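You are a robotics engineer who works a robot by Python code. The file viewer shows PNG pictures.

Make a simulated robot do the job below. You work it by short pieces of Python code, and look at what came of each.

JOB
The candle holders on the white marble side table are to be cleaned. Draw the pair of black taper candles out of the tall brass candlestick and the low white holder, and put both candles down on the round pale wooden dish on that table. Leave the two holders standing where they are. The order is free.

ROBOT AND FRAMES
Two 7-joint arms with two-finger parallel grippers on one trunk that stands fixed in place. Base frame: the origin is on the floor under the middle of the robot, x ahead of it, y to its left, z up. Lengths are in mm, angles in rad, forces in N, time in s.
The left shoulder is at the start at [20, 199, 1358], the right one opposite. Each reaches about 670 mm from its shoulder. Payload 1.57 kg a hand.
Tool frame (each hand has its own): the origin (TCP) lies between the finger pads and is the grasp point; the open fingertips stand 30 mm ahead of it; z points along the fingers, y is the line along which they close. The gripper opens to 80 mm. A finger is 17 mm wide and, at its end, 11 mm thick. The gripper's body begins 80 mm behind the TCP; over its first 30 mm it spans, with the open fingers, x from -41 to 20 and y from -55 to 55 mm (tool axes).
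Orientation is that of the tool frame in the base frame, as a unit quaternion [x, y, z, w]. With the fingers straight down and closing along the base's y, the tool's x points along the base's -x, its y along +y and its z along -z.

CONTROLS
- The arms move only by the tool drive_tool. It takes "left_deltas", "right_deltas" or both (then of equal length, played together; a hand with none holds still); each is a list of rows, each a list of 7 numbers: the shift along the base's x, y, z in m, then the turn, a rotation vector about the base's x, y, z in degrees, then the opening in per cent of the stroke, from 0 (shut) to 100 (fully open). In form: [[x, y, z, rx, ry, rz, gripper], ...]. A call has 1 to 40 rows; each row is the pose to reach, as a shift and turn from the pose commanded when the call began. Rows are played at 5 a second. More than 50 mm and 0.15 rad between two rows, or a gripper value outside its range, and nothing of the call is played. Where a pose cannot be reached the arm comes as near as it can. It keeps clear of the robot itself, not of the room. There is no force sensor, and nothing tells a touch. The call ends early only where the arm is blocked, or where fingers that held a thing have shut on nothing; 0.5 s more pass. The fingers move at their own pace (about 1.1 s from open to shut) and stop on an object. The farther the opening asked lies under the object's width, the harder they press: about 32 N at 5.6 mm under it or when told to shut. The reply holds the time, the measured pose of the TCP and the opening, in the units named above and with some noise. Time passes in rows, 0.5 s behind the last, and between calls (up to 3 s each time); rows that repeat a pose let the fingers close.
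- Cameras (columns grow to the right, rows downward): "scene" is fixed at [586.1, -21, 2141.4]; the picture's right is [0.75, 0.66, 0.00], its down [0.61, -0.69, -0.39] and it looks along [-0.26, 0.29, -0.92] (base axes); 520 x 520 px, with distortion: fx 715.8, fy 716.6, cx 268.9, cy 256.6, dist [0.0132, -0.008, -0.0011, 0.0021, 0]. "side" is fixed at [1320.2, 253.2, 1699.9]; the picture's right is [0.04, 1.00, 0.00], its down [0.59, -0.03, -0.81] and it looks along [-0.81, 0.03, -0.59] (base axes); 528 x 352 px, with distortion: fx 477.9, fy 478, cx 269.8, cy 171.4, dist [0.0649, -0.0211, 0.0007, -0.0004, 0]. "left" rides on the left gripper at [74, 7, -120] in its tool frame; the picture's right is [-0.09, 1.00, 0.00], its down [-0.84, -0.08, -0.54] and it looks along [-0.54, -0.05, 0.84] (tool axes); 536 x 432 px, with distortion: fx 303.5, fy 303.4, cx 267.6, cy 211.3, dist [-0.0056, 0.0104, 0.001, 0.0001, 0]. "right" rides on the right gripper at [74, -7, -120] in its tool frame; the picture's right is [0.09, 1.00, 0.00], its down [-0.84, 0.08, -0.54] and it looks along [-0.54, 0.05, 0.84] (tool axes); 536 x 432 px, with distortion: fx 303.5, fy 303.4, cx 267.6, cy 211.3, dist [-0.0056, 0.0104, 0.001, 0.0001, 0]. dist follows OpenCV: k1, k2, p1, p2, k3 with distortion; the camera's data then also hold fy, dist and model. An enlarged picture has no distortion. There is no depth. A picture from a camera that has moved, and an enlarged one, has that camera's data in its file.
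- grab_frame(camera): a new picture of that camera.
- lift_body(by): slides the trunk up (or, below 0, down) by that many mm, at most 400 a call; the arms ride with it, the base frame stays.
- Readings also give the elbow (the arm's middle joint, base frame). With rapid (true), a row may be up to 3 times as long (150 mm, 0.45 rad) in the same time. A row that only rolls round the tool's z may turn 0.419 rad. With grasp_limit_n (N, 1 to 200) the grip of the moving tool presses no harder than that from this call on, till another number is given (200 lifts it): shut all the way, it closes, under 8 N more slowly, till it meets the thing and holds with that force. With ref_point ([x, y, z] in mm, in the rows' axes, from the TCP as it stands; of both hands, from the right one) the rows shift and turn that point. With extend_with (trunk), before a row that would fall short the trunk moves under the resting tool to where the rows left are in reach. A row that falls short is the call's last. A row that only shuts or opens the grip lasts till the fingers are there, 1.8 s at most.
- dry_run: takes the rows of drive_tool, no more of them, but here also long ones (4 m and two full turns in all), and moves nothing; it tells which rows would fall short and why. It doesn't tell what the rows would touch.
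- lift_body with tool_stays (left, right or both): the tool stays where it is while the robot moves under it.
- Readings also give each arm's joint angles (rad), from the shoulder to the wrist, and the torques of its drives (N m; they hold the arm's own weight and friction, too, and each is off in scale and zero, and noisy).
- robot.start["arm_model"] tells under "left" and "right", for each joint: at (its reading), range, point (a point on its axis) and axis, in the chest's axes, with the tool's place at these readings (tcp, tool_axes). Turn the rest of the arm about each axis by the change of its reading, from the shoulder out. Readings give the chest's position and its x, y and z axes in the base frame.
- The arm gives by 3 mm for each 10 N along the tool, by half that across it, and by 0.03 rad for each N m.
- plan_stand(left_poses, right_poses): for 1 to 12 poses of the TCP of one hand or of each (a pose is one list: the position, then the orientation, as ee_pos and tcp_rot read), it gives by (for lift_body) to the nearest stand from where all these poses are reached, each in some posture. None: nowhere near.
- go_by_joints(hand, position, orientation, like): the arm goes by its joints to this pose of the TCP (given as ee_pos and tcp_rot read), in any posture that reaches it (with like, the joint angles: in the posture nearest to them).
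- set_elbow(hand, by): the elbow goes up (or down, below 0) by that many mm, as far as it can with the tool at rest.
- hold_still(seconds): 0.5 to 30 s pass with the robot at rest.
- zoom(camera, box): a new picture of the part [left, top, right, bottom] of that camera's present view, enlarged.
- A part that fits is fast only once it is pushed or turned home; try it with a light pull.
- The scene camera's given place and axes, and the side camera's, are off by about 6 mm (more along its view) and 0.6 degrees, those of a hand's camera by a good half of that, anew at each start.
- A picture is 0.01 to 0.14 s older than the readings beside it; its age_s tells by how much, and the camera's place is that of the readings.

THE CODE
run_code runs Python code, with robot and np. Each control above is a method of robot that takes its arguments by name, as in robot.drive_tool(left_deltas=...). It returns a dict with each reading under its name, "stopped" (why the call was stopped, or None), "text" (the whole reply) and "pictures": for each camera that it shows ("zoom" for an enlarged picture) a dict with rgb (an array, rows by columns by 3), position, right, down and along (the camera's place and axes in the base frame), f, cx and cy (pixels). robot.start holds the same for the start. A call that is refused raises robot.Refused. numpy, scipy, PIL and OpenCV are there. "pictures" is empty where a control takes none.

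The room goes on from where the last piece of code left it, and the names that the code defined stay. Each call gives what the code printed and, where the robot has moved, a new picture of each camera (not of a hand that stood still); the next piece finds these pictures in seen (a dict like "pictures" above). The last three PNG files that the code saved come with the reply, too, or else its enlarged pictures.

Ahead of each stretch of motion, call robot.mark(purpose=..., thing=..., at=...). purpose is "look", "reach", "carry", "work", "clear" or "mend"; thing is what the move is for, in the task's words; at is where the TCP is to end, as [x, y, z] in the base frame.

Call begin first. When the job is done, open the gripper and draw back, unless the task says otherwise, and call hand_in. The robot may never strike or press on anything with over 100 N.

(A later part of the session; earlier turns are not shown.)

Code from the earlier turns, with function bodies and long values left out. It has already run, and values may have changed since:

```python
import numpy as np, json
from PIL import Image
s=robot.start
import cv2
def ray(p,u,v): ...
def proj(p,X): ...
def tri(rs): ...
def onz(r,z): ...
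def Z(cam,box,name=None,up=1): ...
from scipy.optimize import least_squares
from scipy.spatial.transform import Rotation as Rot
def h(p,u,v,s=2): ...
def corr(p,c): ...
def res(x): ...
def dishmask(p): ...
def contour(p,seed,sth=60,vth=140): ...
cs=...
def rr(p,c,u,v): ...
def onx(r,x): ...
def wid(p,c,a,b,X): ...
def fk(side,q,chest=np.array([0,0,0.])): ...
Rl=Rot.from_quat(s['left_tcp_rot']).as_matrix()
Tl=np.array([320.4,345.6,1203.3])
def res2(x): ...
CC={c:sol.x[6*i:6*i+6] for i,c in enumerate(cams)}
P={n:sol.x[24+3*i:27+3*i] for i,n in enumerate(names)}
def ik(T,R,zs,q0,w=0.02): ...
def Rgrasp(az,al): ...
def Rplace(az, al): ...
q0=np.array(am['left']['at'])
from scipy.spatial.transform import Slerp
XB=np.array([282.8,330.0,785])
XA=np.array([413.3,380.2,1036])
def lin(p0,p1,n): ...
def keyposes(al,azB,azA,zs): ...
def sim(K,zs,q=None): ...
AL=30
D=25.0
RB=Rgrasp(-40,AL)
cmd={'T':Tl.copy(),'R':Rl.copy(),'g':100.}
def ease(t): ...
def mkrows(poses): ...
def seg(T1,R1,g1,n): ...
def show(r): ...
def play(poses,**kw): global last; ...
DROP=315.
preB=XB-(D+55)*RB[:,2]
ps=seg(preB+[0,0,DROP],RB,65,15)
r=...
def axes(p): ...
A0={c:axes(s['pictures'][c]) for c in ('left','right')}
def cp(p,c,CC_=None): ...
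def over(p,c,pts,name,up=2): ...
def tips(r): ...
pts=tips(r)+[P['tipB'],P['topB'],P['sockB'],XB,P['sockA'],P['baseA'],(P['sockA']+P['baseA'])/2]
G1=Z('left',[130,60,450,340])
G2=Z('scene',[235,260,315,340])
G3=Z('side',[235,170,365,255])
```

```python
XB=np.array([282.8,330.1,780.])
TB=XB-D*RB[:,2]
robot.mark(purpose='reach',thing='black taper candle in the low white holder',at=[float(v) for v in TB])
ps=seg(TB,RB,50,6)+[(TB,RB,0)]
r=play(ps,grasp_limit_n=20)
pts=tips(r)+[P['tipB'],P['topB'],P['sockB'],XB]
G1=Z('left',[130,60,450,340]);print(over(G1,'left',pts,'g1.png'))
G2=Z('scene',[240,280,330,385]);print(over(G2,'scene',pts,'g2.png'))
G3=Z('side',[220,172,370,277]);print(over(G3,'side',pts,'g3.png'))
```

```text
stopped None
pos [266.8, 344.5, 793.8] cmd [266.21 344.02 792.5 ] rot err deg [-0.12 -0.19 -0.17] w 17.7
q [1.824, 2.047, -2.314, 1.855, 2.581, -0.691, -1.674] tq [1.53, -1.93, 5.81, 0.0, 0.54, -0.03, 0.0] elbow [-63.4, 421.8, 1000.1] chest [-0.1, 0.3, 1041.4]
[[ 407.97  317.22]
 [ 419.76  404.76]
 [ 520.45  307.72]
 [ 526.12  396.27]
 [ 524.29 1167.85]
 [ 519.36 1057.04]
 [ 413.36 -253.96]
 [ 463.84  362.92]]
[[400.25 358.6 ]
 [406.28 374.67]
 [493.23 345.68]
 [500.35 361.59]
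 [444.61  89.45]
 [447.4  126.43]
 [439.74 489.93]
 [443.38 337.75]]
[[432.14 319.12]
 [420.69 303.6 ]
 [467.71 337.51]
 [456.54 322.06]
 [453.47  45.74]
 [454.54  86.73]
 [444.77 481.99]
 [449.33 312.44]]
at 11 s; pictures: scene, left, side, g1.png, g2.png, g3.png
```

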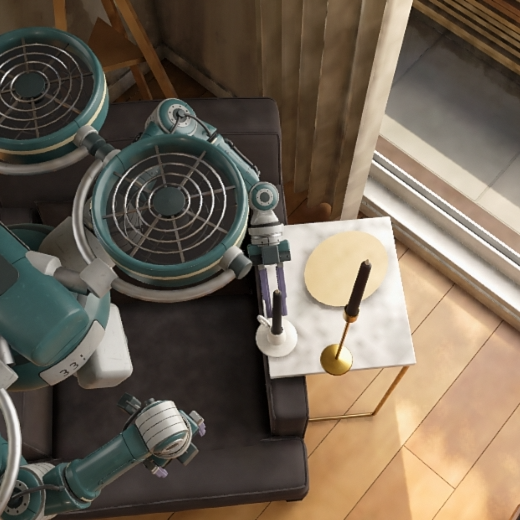

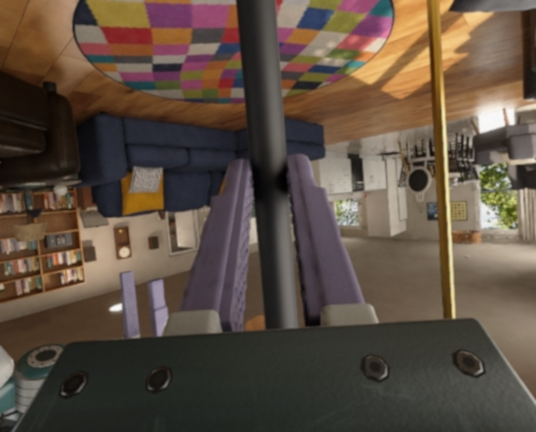

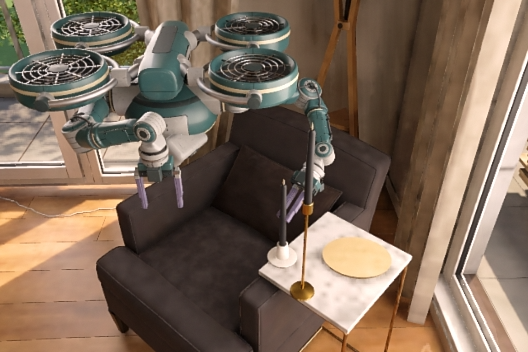

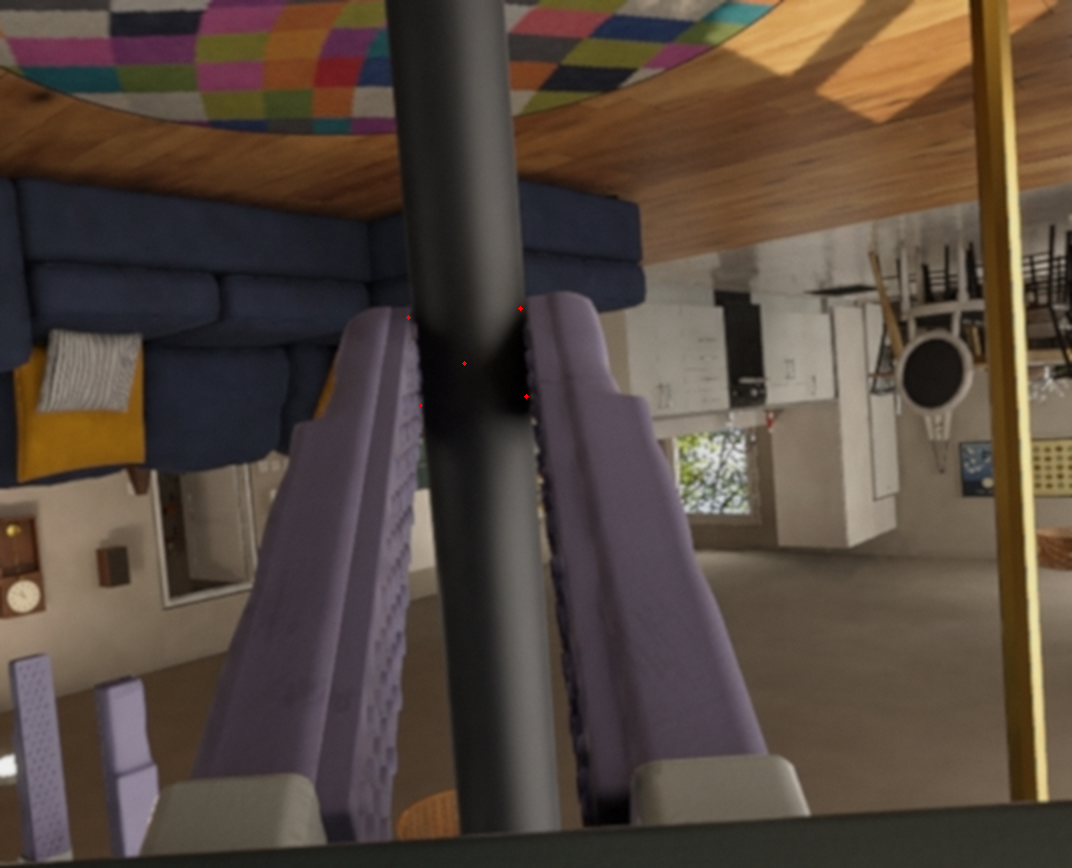

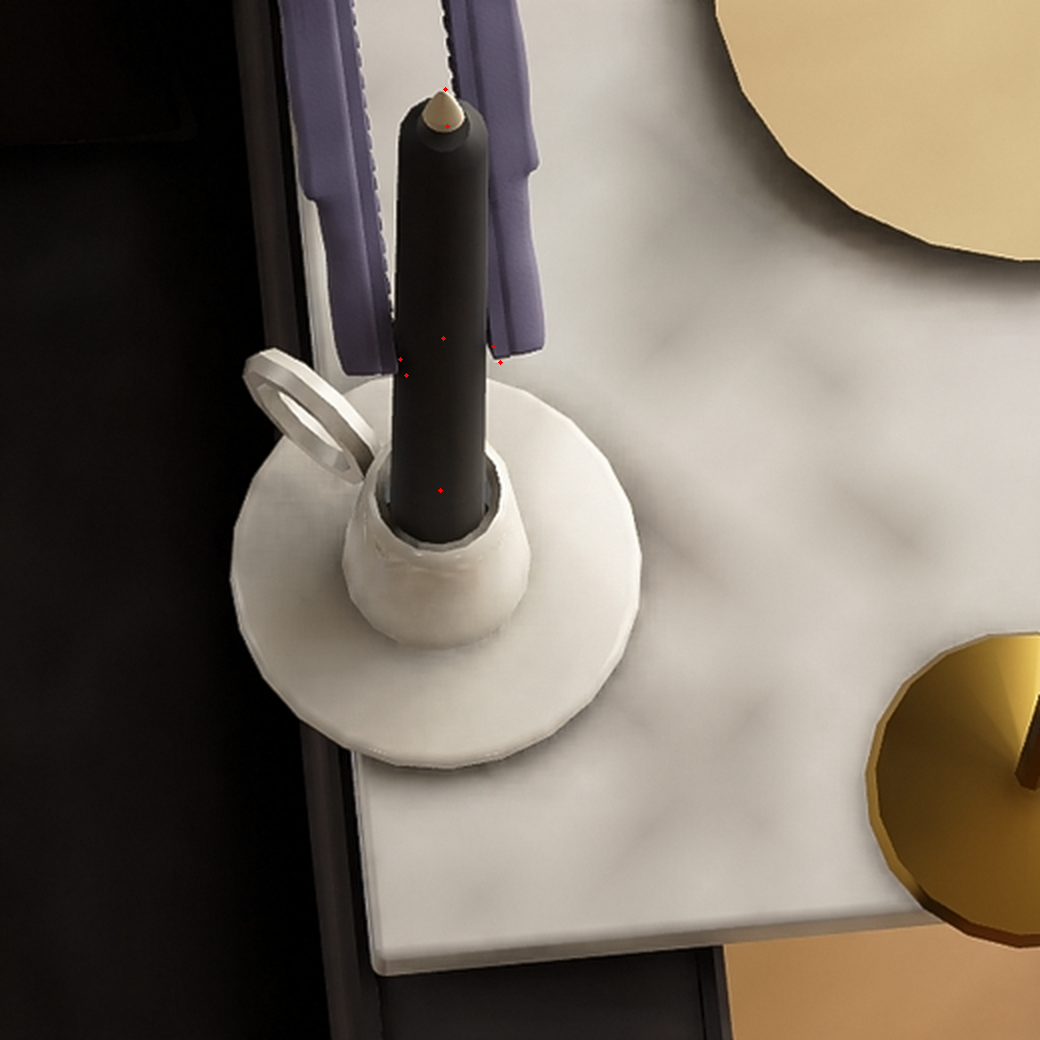

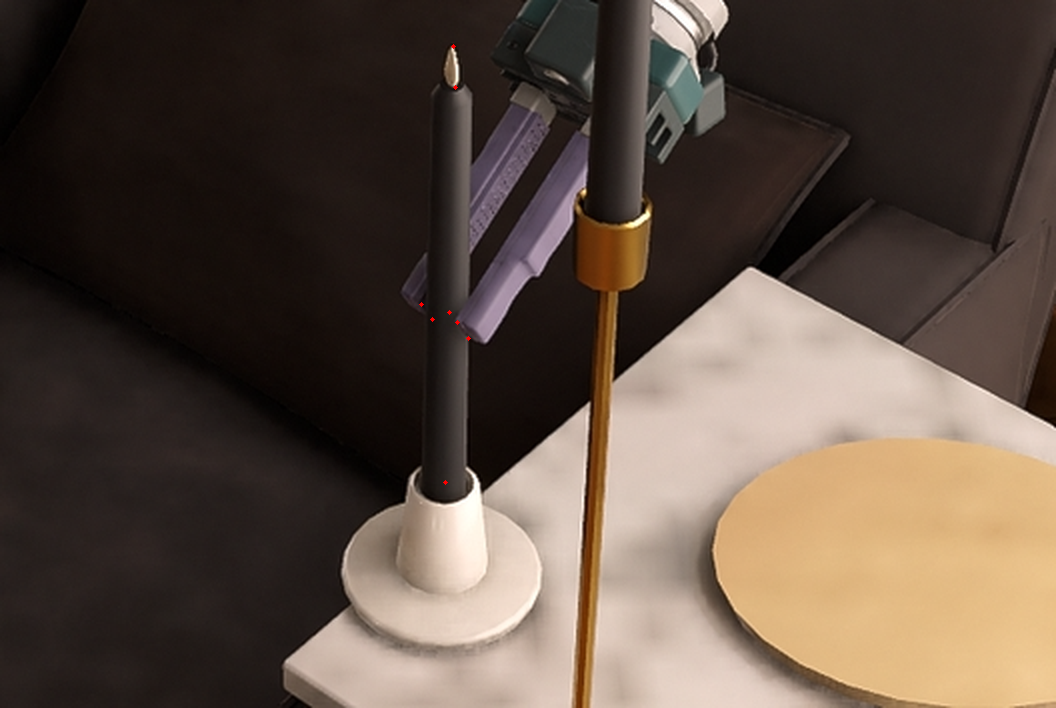

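```python
robot.mark(purpose='work',thing='draw the candle out of the low white holder',at=[float(v) for v in TB+[0,0,65]])
r=play(seg(TB+[0,0,12],RB,0,3))
G2=Z('scene',[240,280,330,385],'g2.png',2)
G3=Z('side',[220,172,370,277],'g3.png',2)
```

```text
stopped None
pos [266.0, 344.6, 804.0] cmd [266.21 344.02 804.5 ] rot err deg [ 0.02 -0.07 -0.1 ] w 19.3
q [1.78, 2.059, -2.239, 1.887, 2.559, -0.7, -1.621] tq [1.32, -2.51, 5.7, 0.26, 0.74, 0.05, -0.04] elbow [-66.3, 420.8, 1004.6] chest [-0.2, 0.2, 1041.4]
at 12 s; pictures: scene, left, side, g2.png, g3.png
```

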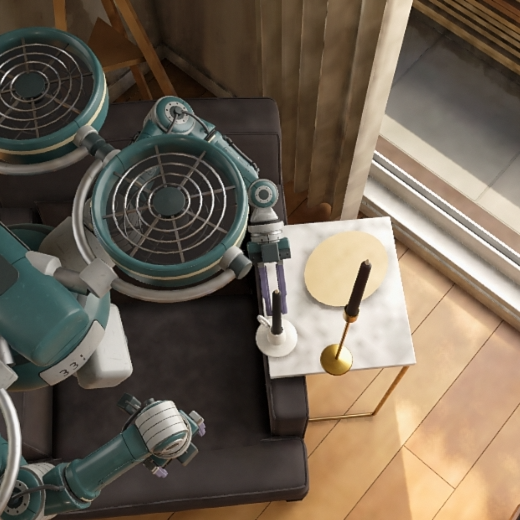

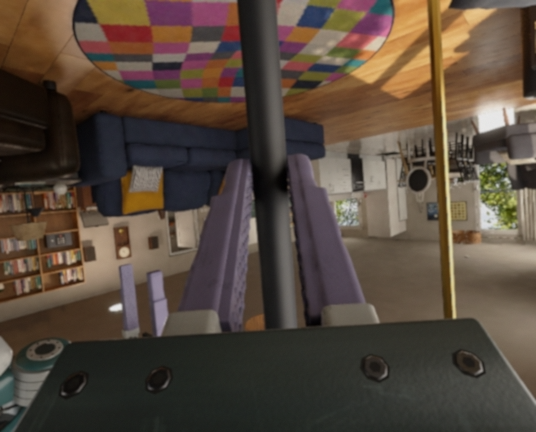

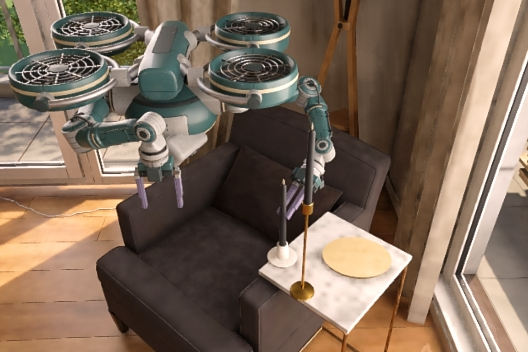

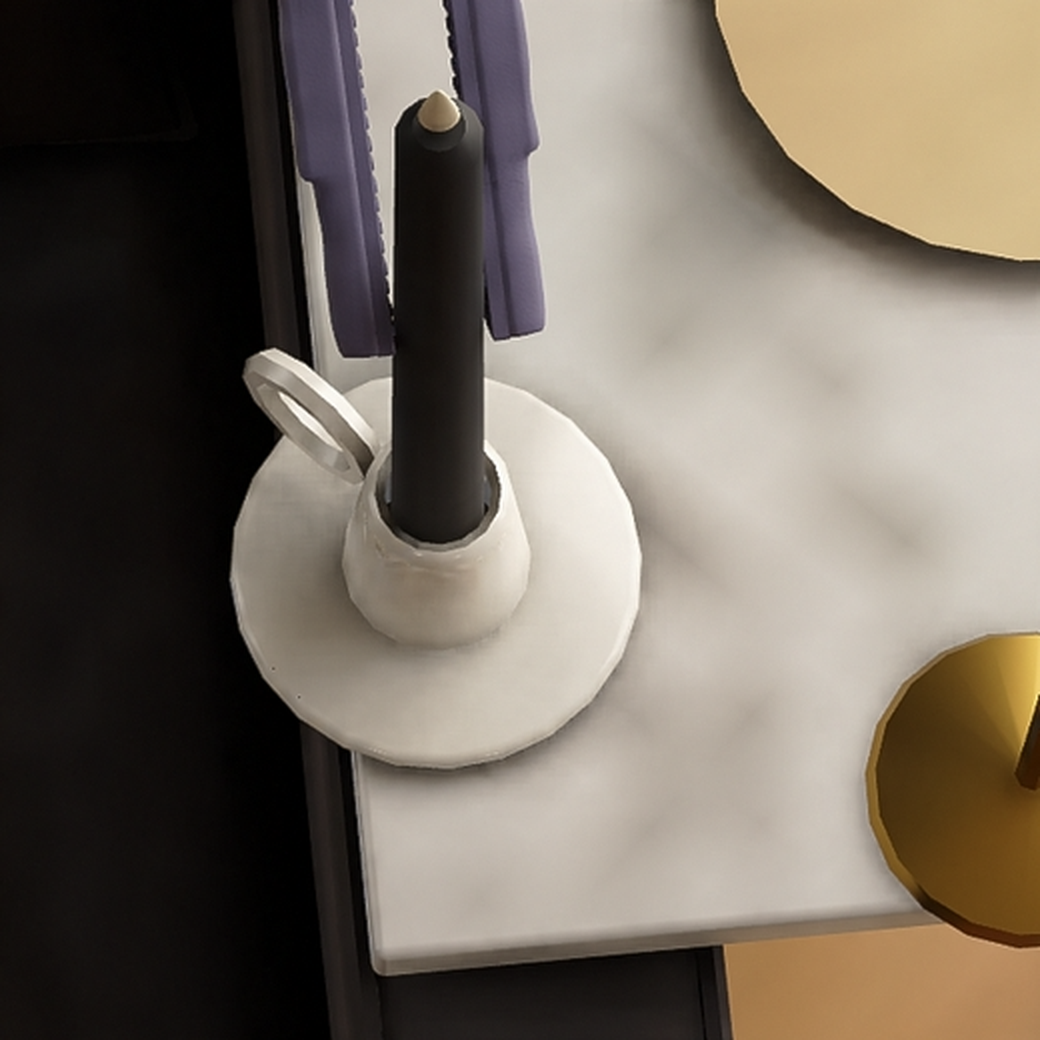

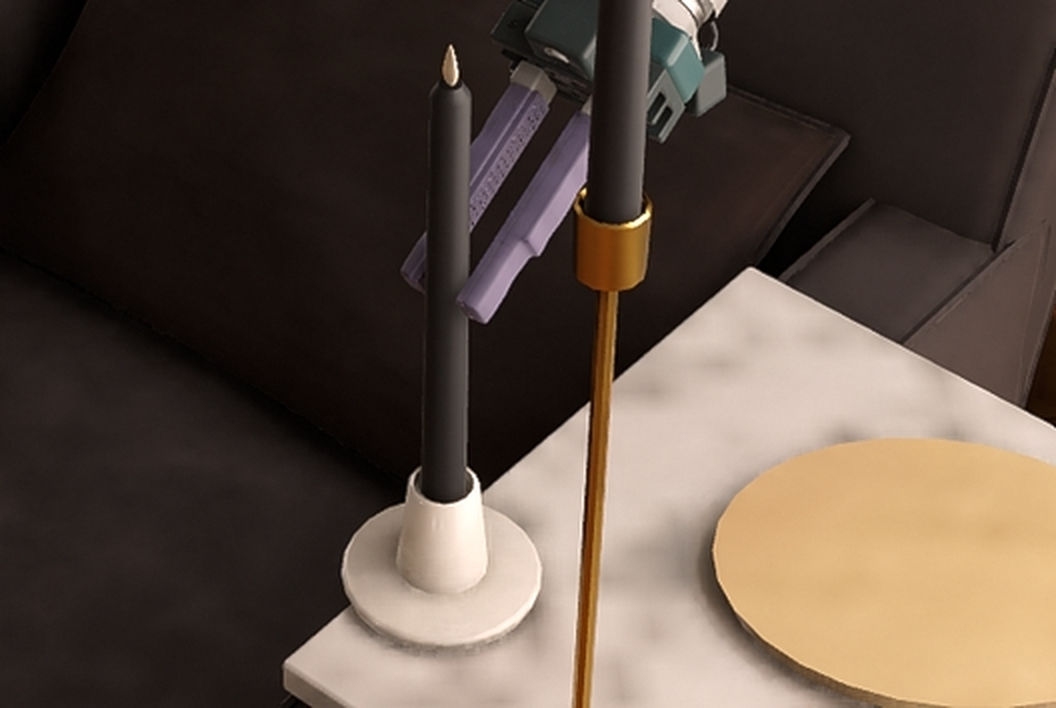

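```python
print(r['text'])
G1b=Z('left',[130,60,450,340],'g1.png',2)
gf=robot.grab_frame(camera='left'); print(gf['text'], gf.keys())
a=G1['rgb'][120:434,130:400];b=G1b['rgb'][120:434,130:400]
Image.fromarray(np.hstack([a,b,np.clip(np.abs(a.astype(int)-b)*5,0,255).astype(np.uint8)])).resize((1620,628)).save('g2.png')
G5=Z('left',[225,140,320,215],'g3.png',2)
```

```text
t: 12.4
left_ee_pos: [266.0, 344.6, 804.0]
left_tcp_rot: [0.297, 0.813, -0.171, 0.47]
left_gripper_width: 19.3
left_joint angles: [1.78, 2.059, -2.239, 1.887, 2.559, -0.7, -1.621]
left_joint torques: [1.32, -2.51, 5.7, 0.26, 0.74, 0.05, -0.04]
left_elbow: [-66.3, 420.8, 1004.6]
right_ee_pos: [348.5, 5.9, 919.7]
right_tcp_rot: [0.0, 1.0, 0.0, 0.0]
right_gripper_width: 80.1
right_joint angles: [1.613, 0.038, -1.243, 1.299, -1.62, 1.899, -1.883]
right_joint torques: [8.99, 0.31, 3.08, 0.23, 0.0, 0.0, -0.01]
right_elbow: [258.5, -185.3, 1060.5]
left joints allow a turn about the tool's z of: [1.745, -4.887]
trunk travel left (down, up): [-418.0, 822.0]
chest position: [-0.2, 0.2, 1041.4]
chest axes: [[1.0, 0.0, 0.0], [0.0, 1.0, 0.0], [0.0, 0.0, 1.0]]
taken dict_keys(['stopped', 'text', 'taken', 'pictures'])
at 12 s; pictures: g1.png, g2.png, g3.png
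```

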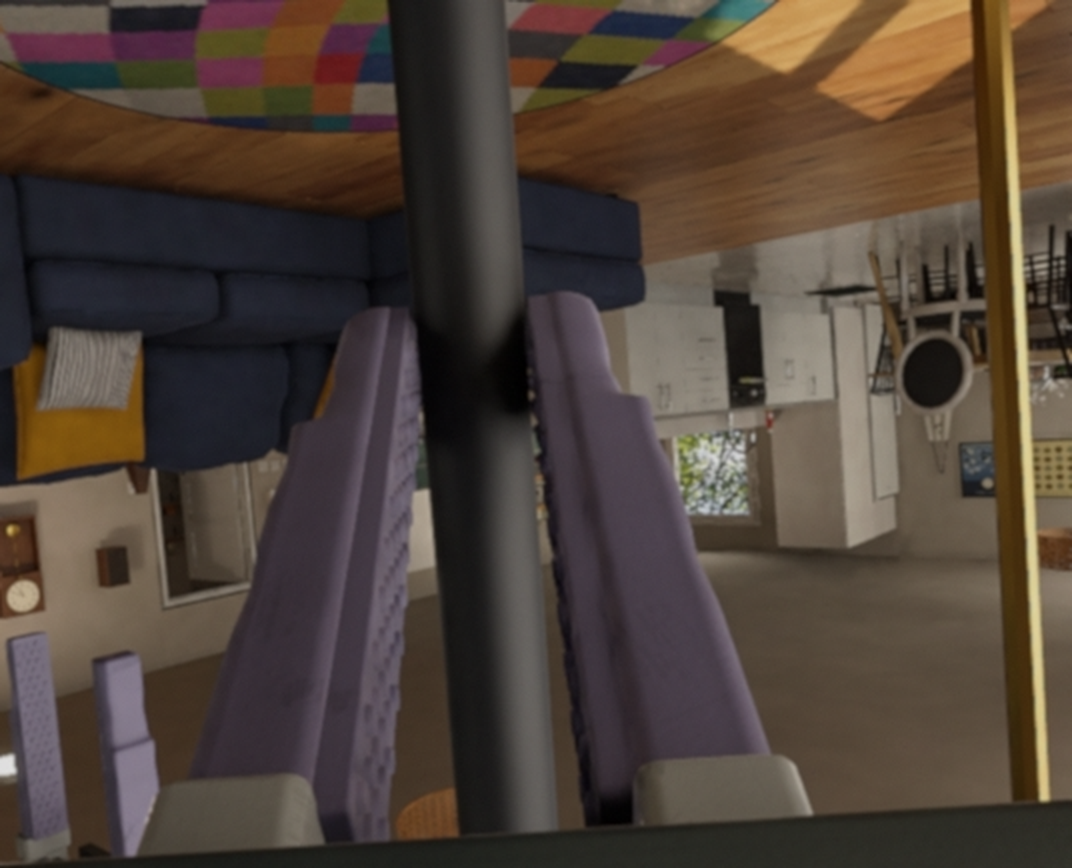

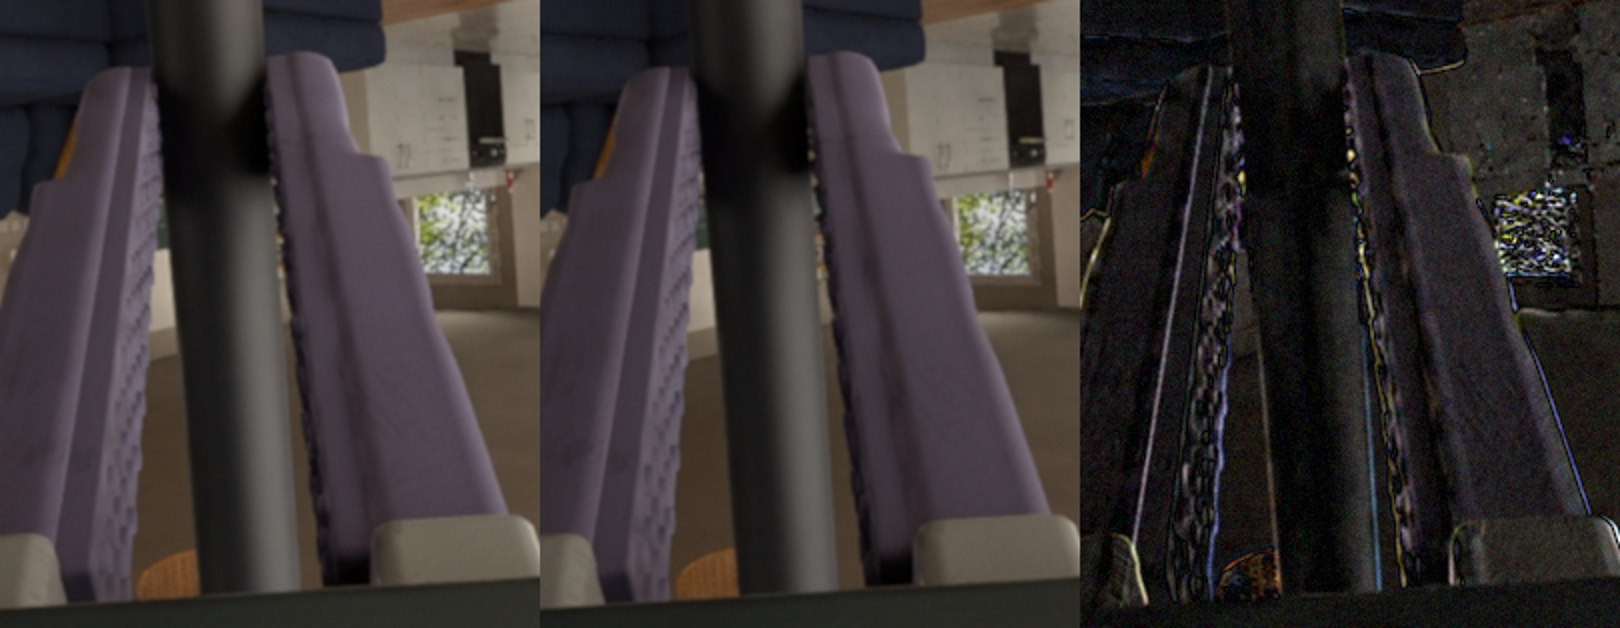

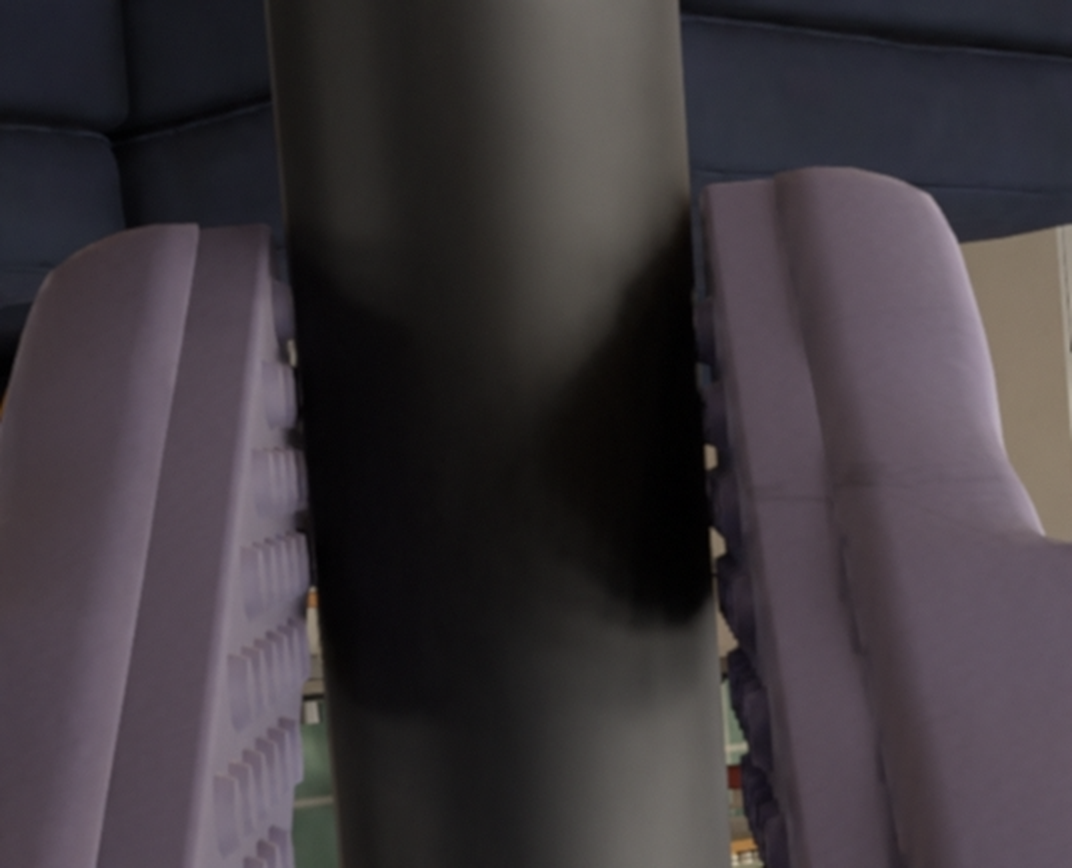

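```python
robot.mark(purpose='mend',thing='firm the grip on the candle in the low white holder',at=[float(v) for v in cmd['T']])
r=play([(cmd['T'],RB,0)],grasp_limit_n=200)
print(r['t'])
G5b=Z('left',[225,140,320,215],'g1.png',2)
G3=Z('side',[220,172,370,277],'g3.png',2)
```

```text
stopped None
pos [266.0, 344.5, 804.0] cmd [266.21 344.02 804.5 ] rot err deg [ 0.02 -0.07 -0.1 ] w 17.4
q [1.78, 2.059, -2.239, 1.887, 2.559, -0.7, -1.621] tq [1.73, -2.17, 5.71, 0.05, 0.77, 0.05, -0.02] elbow [-66.3, 420.8, 1004.6] chest [-0.2, 0.2, 1041.4]
13.0
at 13 s; pictures: scene, side, g1.png, g3.png
```

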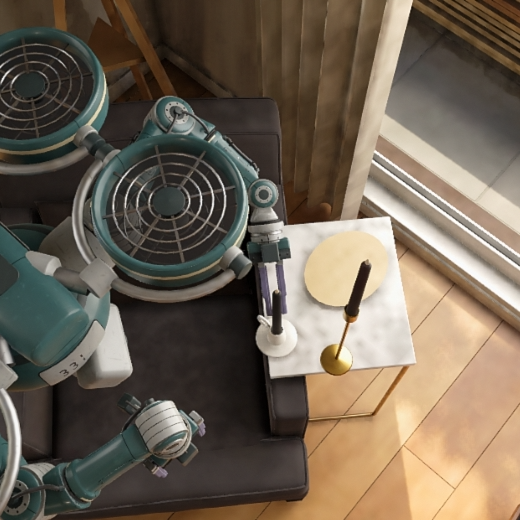

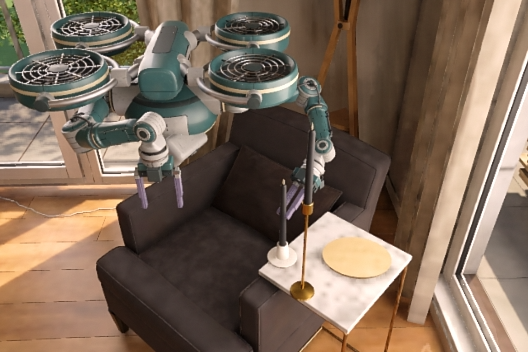

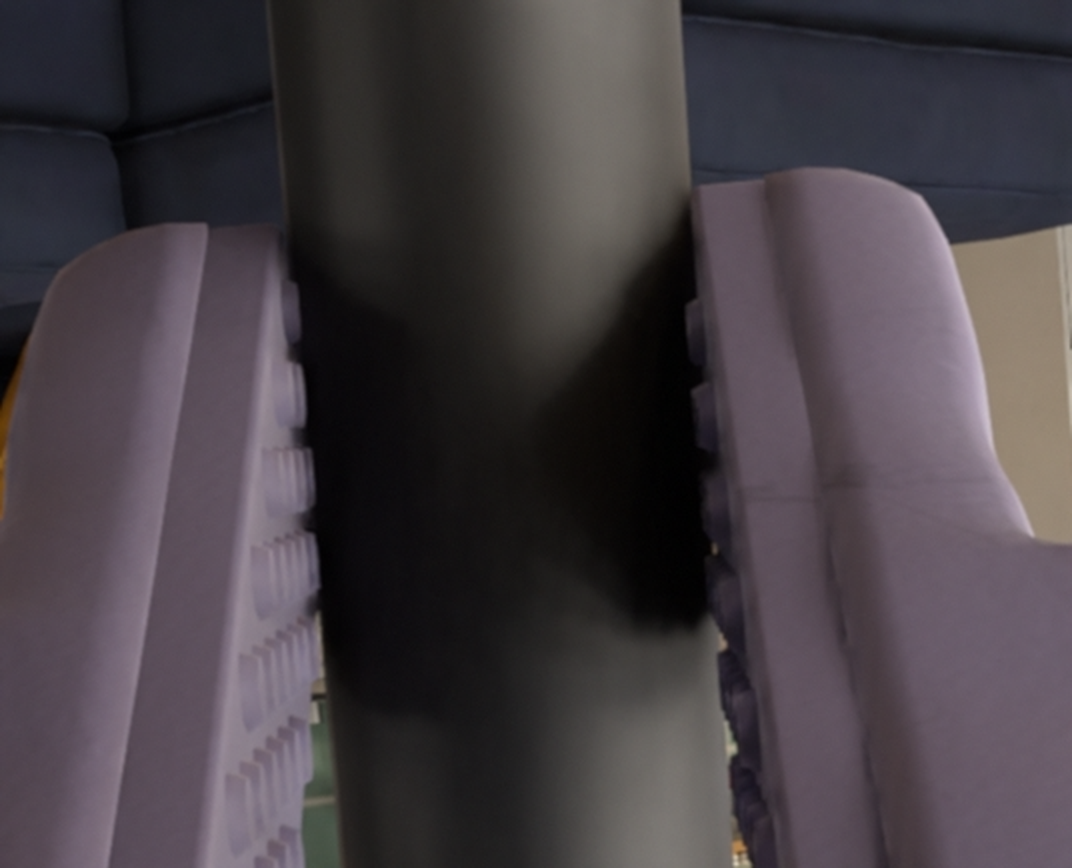

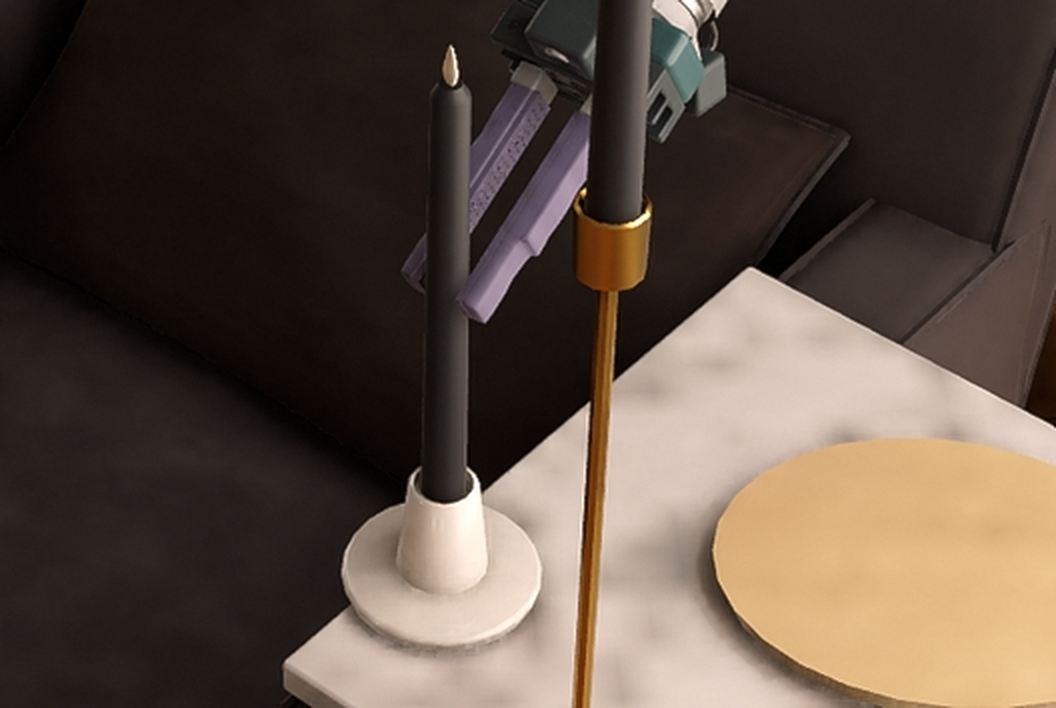

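```python
TB=cmd['T'].copy(); XB=TB+D*RB[:,2]
robot.mark(purpose='work',thing='draw the candle out of the low white holder',at=[float(v) for v in TB+[0,0,65]])
r=play(seg(TB+[0,0,10],RB,0,3))
G2=Z('scene',[240,280,330,385],'g2.png',2)
G3=Z('side',[220,172,370,277],'g3.png',2)
```

```text
stopped None
pos [266.4, 344.6, 814.1] cmd [266.21 344.02 814.5 ] rot err deg [ 0.08  0.07 -0.08] w 17.4
q [1.751, 2.066, -2.185, 1.908, 2.543, -0.71, -1.581] tq [1.14, -2.45, 6.49, 0.0, 0.81, 0.04, 0.01] elbow [-70.4, 418.2, 1009.7] chest [-0.3, 0.2, 1041.4]
at 14 s; pictures: scene, left, side, g2.png, g3.png
```

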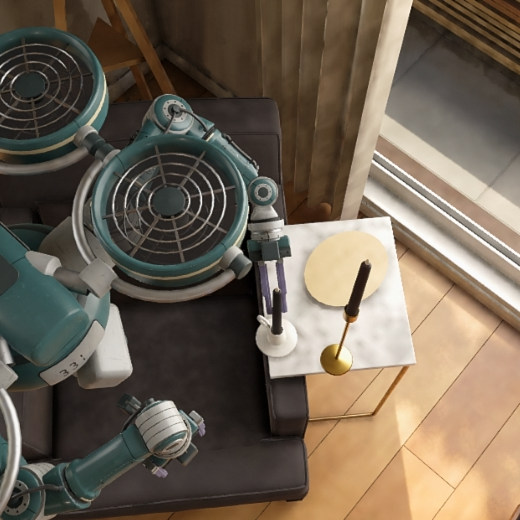

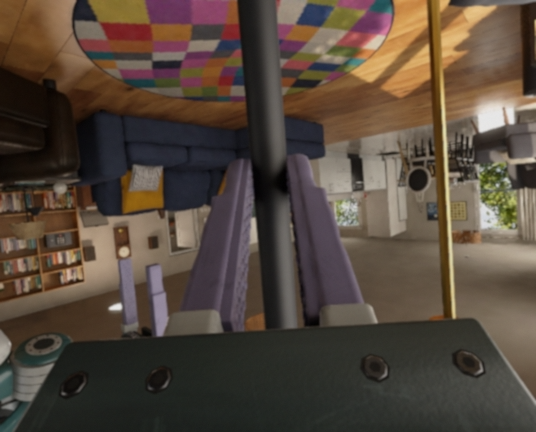

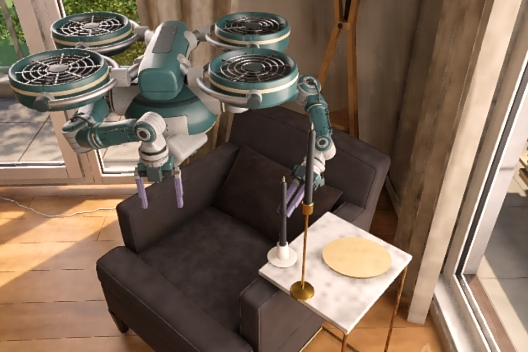

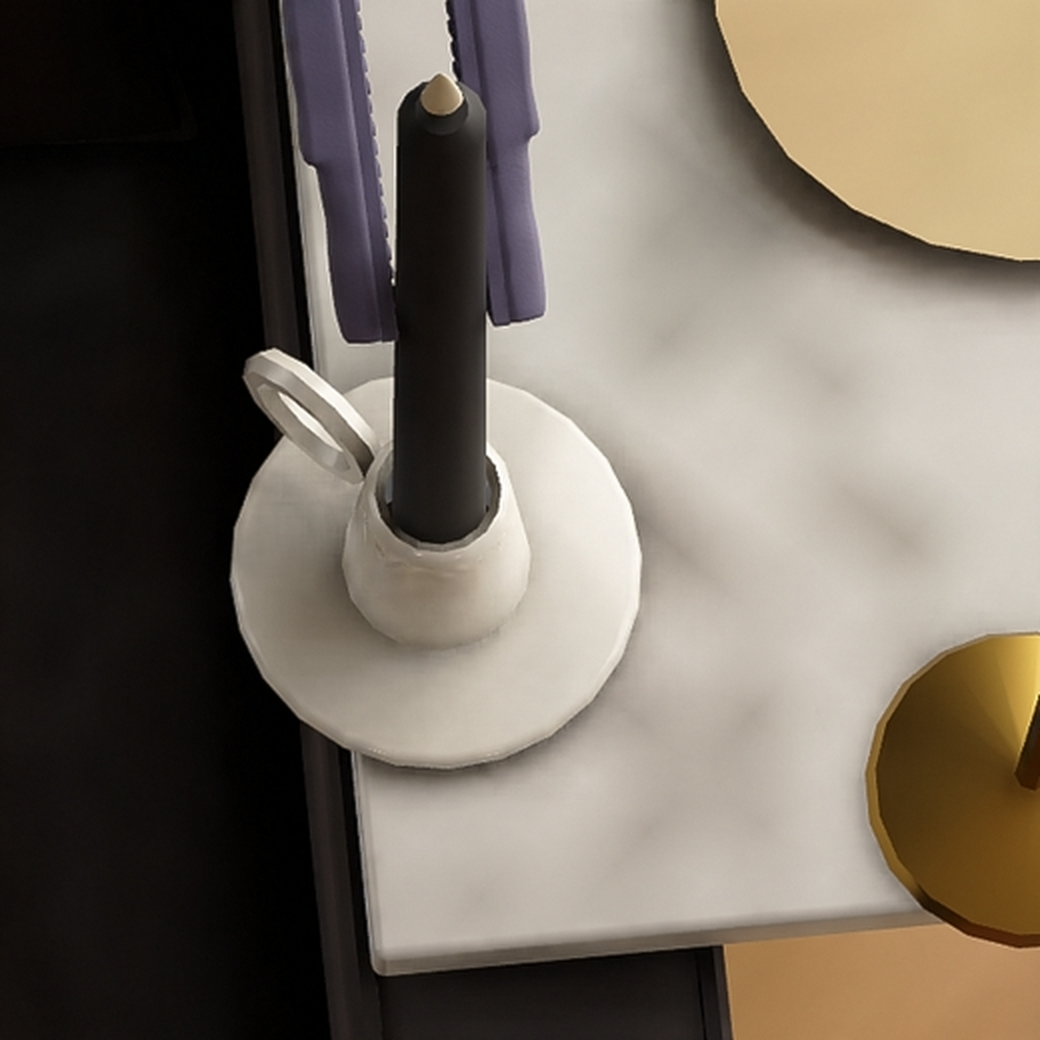

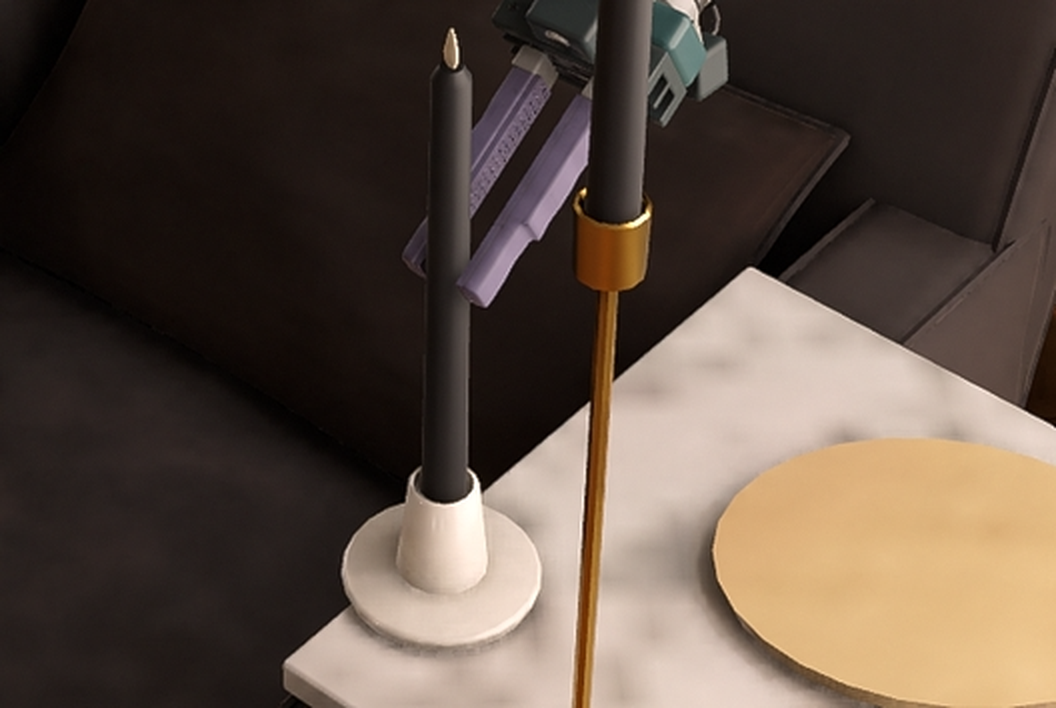

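```python
# dish with the refined cameras
def dishfit(zz):
    pts=[]
    for c,(p,ct) in cs.items():
        q=cp(p,c); H,W=p['rgb'].shape[:2]
        for u,v in ct[::3]:
            if 2<u<W-3 and 2<v<H-3: pts.append((c,)+ray(q,u,v))
    return pts
dp=dishfit(0); O=np.array([a[1] for a in dp]);Dr=np.array([a[2] for a in dp]);cn=np.array([a[0] for a in dp])
def ef(x,O,Dr):
    X=O+Dr*((x[2]-O[:,2])/Dr[:,2])[:,None]; d=X[:,:2]-x[:2]
    a=d@[np.cos(x[5]),np.sin(x[5])]; b=d@[-np.sin(x[5]),np.cos(x[5])]
    return (np.hypot(a/x[3],b/x[4])-1)*93
x=np.array([293,557,629,104,83.5,np.radians(80)])
X_=O+Dr*((629-O[:,2])/Dr[:,2])[:,None]
k=(np.abs(ef(x,O,Dr))<4)&~((cn=='side')&(X_[:,0]>310))
dish=least_squares(ef,x,args=(O[k],Dr[k]),loss='soft_l1',f_scale=0.5).x; print(dish,np.degrees(dish[5]))
def sm(t): t=np.clip(t,0,1); return t*t*(3-2*t)
def bez(ctrl,t):
    c=[np.array(a,float) for a in ctrl]
    while len(c)>1: c=[a*(1-t)+b*t for a,b in zip(c[:-1],c[1:])]
    return c[0]
def segdist(p,a,b):
    t=np.clip((p-a)@(b-a)/((b-a)@(b-a)),0,1); return np.linalg.norm(p-a-t*(b-a))
cax=RB.T@np.array([0,0,1.])
def spheres(T,R,pts,held):
    S=[('finger',T+R@[0,y,z],12) for y in(-25,25) for z in (22,-20,-60)]
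    S+=[('body',T+R@[x,y,z],25) for x in(-20,0) for y in(-40,40) for z in(-100,-135)]+[('cam',T+R@[74,7,-130],35)]
    S+=[('wrist',T+R@[0,0,z],50) for z in(-170,-210)]+[('fore',pts[3]+(pts[5]-pts[3])*t,50) for t in(0,.25,.5,.75)]
    if held: S+=[('candle',T+R@(np.array([0,0,D])+cax*l),10) for l in np.linspace(held[0]+8,held[1]-8,9)]
    return S
def check(poses,held,topA,q=None):
    q=np.array(last['left_joint angles']) if q is None else q
    pT,pR=cmd['T'],cmd['R']
    for i,(T,R,g_) in enumerate(poses):
        q,e,ea,pts=ik(T,R,1041.4,q); S=spheres(T,R,pts,held)
        dA=min((segdist(p,np.array([413,380,615.]),np.array([413,380,topA]))-15-r_,n) for n,p,r_ in S)
        dB=min((segdist(p,np.array([283,330,664.]),np.array([240,330,680.]))-17-r_,n) for n,p,r_ in S)
        dF=min((np.hypot(max(0,np.hypot(p[0]-137,p[1]-248)-140),max(0,abs(p[2]-1160)-45))-r_,n) for n,p,r_ in S)
        print(i,T.round(),'step %.0f %.3f'%(np.linalg.norm(T-pT),Rot.from_matrix(R@pR.T).magnitude()),q,'e%.1f'%e,'A %.0f %s'%dA,'B %.0f %s'%dB,'fan %.0f %s'%dF,'low %.0f'%min(p[2]-r_ for n,p,r_ in S))
        pT,pR=T,R
AZP=np.degrees(dish[5])-180
RP=Rplace(AZP,AL); tipdir=np.array([np.cos(np.radians(AZP)),np.sin(np.radians(AZP)),0]); lat=np.array([-tipdir[1],tipdir[0],0])
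DC=dish[:3].copy()
PB=DC+lat*22+tipdir*8+[0,0,9.5]
X0=cmd['T']+D*RB[:,2]
ps=[(X0+[0,0,z]-D*RB[:,2],RB,0) for z in (6,18,33,48)]
X1=X0+[0,0,48]; X2=PB+[0,0,30]
sl=Slerp([0,1],Rot.from_matrix([RB,RP])); n=22
for i in range(1,n+1):
    t=i/n; e=0.45*(1-(1-t)**2)+0.55*ease(t)
    X=bez([X1,X1+[0,0,90],X2+[-10,-60,190],X2+[0,0,70],X2],e); R=sl(sm((t-0.04)/0.92)).as_matrix()
    ps.append((X-D*R[:,2],R,0))
check(ps,(-155,131),1175)
print(robot.dry_run(left_deltas=mkrows(ps))['text'])
```

```text
[293.58 556.84 629.15 103.88  83.4    1.45] 82.82489409726418
0 [266. 344. 820.] step 6 0.000 [ 1.73  2.08 -2.14  1.93  2.53 -0.71 -1.55] e0.0 A 93 finger B -24 candle fan 111 fore low 651
1 [266. 344. 832.] step 12 0.000 [ 1.7   2.09 -2.08  1.95  2.51 -0.73 -1.5 ] e0.0 A 93 finger B -19 candle fan 107 fore low 663
2 [266. 344. 848.] step 15 0.000 [ 1.67  2.11 -2.    1.98  2.5  -0.75 -1.44] e0.0 A 93 finger B -5 candle fan 102 fore low 678
3 [266. 344. 862.] step 15 0.000 [ 1.64  2.12 -1.92  2.    2.48 -0.78 -1.38] e0.0 A 93 finger B 9 candle fan 94 fore low 693
4 [266. 346. 876.] step 14 0.000 [ 1.62  2.13 -1.85  2.01  2.48 -0.81 -1.34] e0.0 A 92 finger B 22 candle fan 88 fore low 707
5 [267. 351. 887.] step 12 0.016 [ 1.61  2.12 -1.79  2.    2.47 -0.85 -1.3 ] e0.0 A 90 finger B 33 candle fan 82 fore low 717
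6 [269. 359. 895.] step 12 0.039 [ 1.59  2.1  -1.72  1.96  2.44 -0.9  -1.27] e0.0 A 87 finger B 43 candle fan 77 fore low 725
7 [271. 371. 899.] step 13 0.060 [ 1.57  2.07 -1.66  1.9   2.41 -0.97 -1.26] e0.0 A 84 finger B 54 candle fan 73 fore low 729
8 [274. 386. 900.] step 15 0.078 [ 1.56  2.01 -1.6   1.82  2.36 -1.05 -1.26] e0.0 A 82 finger B 70 candle fan 70 fore low 729
9 [278. 404. 896.] step 18 0.094 [ 1.54  1.95 -1.56  1.72  2.3  -1.13 -1.29] e0.0 A 82 finger B 91 candle fan 69 fore low 727
10 [282. 423. 888.] step 21 0.107 [ 1.52  1.88 -1.53  1.62  2.23 -1.2  -1.34] e0.0 A 82 candle B 118 candle fan 69 fore low 721
11 [286. 442. 876.] step 23 0.117 [ 1.51  1.81 -1.51  1.52  2.15 -1.25 -1.39] e0.0 A 77 candle B 146 candle fan 66 fore low 714
12 [291. 461. 861.] step 25 0.125 [ 1.49  1.74 -1.51  1.43  2.05 -1.28 -1.46] e0.0 A 73 candle B 167 finger fan 64 fore low 706
13 [295. 479. 843.] step 25 0.130 [ 1.47  1.67 -1.52  1.36  1.96 -1.29 -1.53] e0.0 A 71 candle B 167 finger fan 60 fore low 697
14 [299. 494. 824.] step 25 0.133 [ 1.45  1.61 -1.54  1.31  1.86 -1.27 -1.58] e0.0 A 70 candle B 168 finger fan 56 fore low 689
15 [302. 507. 804.] step 24 0.133 [ 1.42  1.55 -1.56  1.28  1.75 -1.23 -1.61] e0.0 A 71 candle B 171 finger fan 54 fore low 681
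16 [305. 518. 784.] step 22 0.130 [ 1.39  1.5  -1.6   1.27  1.65 -1.18 -1.61] e0.0 A 73 candle B 154 candle fan 53 fore low 675
17 [308. 525. 766.] step 20 0.125 [ 1.36  1.46 -1.63  1.27  1.54 -1.13 -1.59] e0.0 A 76 candle B 130 candle fan 53 fore low 670
18 [310. 530. 748.] step 18 0.117 [ 1.33  1.41 -1.67  1.28  1.43 -1.09 -1.55] e0.0 A 80 candle B 110 candle fan 55 fore low 667
19 [311. 533. 733.] step 16 0.107 [ 1.3   1.37 -1.71  1.29  1.31 -1.06 -1.49] e0.0 A 82 body B 93 candle fan 57 fore low 665
20 [312. 534. 719.] step 13 0.094 [ 1.27  1.33 -1.74  1.29  1.21 -1.04 -1.43] e0.0 A 73 body B 81 candle fan 60 fore low 663
21 [312. 535. 709.] step 11 0.078 [ 1.24  1.29 -1.77  1.3   1.12 -1.03 -1.38] e0.0 A 66 body B 74 candle fan 64 fore low 662
22 [313. 534. 700.] step 8 0.060 [ 1.22  1.26 -1.79  1.3   1.06 -1.03 -1.33] e0.0 A 60 body B 70 candle fan 67 fore low 662
23 [313. 534. 695.] step 6 0.039 [ 1.21  1.24 -1.81  1.29  1.01 -1.03 -1.3 ] e0.0 A 57 body B 69 candle fan 69 fore low 661
24 [313. 534. 691.] step 3 0.016 [ 1.2   1.22 -1.81  1.29  0.99 -1.03 -1.29] e0.0 A 56 body B 69 candle fan 71 fore low 660
25 [313. 534. 690.] step 1 0.000 [ 1.2   1.22 -1.81  1.28  0.99 -1.03 -1.29] e0.0 A 56 body B 69 candle fan 71 fore low 659
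every row is in reach
at 14 s; pictures: scene, side
```

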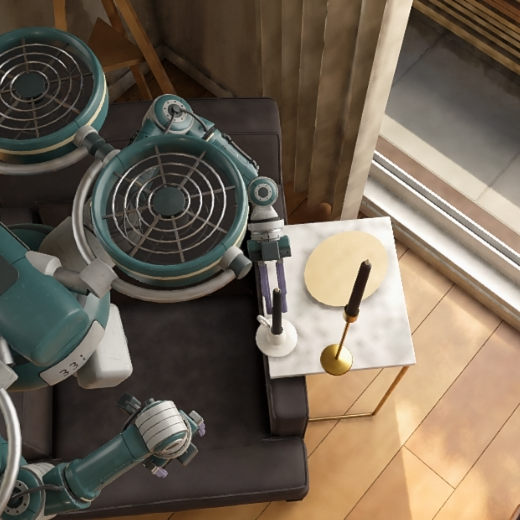

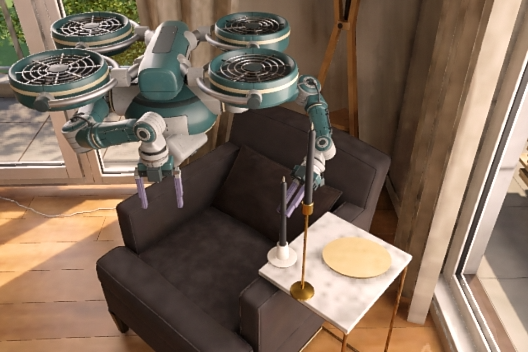

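```python
robot.mark(purpose='carry',thing='black taper candle from the white holder to the wooden dish',at=[float(v) for v in PB-D*RP[:,2]])
r=play(ps)
def cpts(r,ls):
    T=np.array(r['left_ee_pos']);R=Rot.from_quat(r['left_tcp_rot']).as_matrix()
    return [T+R@(np.array([0,0,D])+cax*l) for l in ls]
def rim(n=24):
    a=np.linspace(0,2*np.pi,n,endpoint=False)
    return list(dish[:3]+np.outer(np.cos(a)*dish[3],tipdir)+np.outer(np.sin(a)*dish[4],lat))
pts=tips(r)+cpts(r,[131,110,0,-124,-150])
G1=Z('left',[0,0,536,432]);print(over(G1,'left',pts+rim(),'g1.png')[:9])
G2=Z('scene',[280,215,400,335]);print(over(G2,'scene',pts+rim(),'g2.png')[:9])
G3=Z('side',[290,205,420,292]);print(over(G3,'side',pts+rim(),'g3.png')[:9])
```

```text
stopped None
pos [313.0, 534.2, 690.3] cmd [312.85 533.75 690.3 ] rot err deg [ 0.12 -0.27  0.31] w 17.4
q [1.178, 1.22, -1.796, 1.281, 0.984, -1.025, -1.278] tq [7.5, 2.17, 4.87, -1.26, -0.33, 0.02, -0.04] elbow [118.0, 416.2, 997.9] chest [0.4, 0.0, 1042.9]
[[ 501.95  315.1 ]
 [ 509.46  372.67]
 [ 574.04  308.76]
 [ 577.6   366.98]
 [ 579.98  833.43]
 [ 573.94  758.58]
 [ 540.95  349.95]
 [ 500.85 -146.86]
 [ 492.02 -256.32]]
[[ 628.04  426.99]
 [ 583.78  474.82]
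 [ 679.25  477.45]
 [ 634.71  525.33]
 [ 250.41  797.27]
 [ 311.7   744.8 ]
 [ 626.    475.71]
 [ 967.19  183.59]
 [1037.04  123.79]]
[[559.81 363.97]
 [517.24 378.08]
 [563.2  400.76]
 [520.17 414.86]
 [176.59 359.59]
 [233.65 362.92]
 [534.4  380.53]
 [877.29 400.6 ]
 [949.71 404.83]]
at 20 s; pictures: scene, left, side, g1.png, g2.png, g3.png
```

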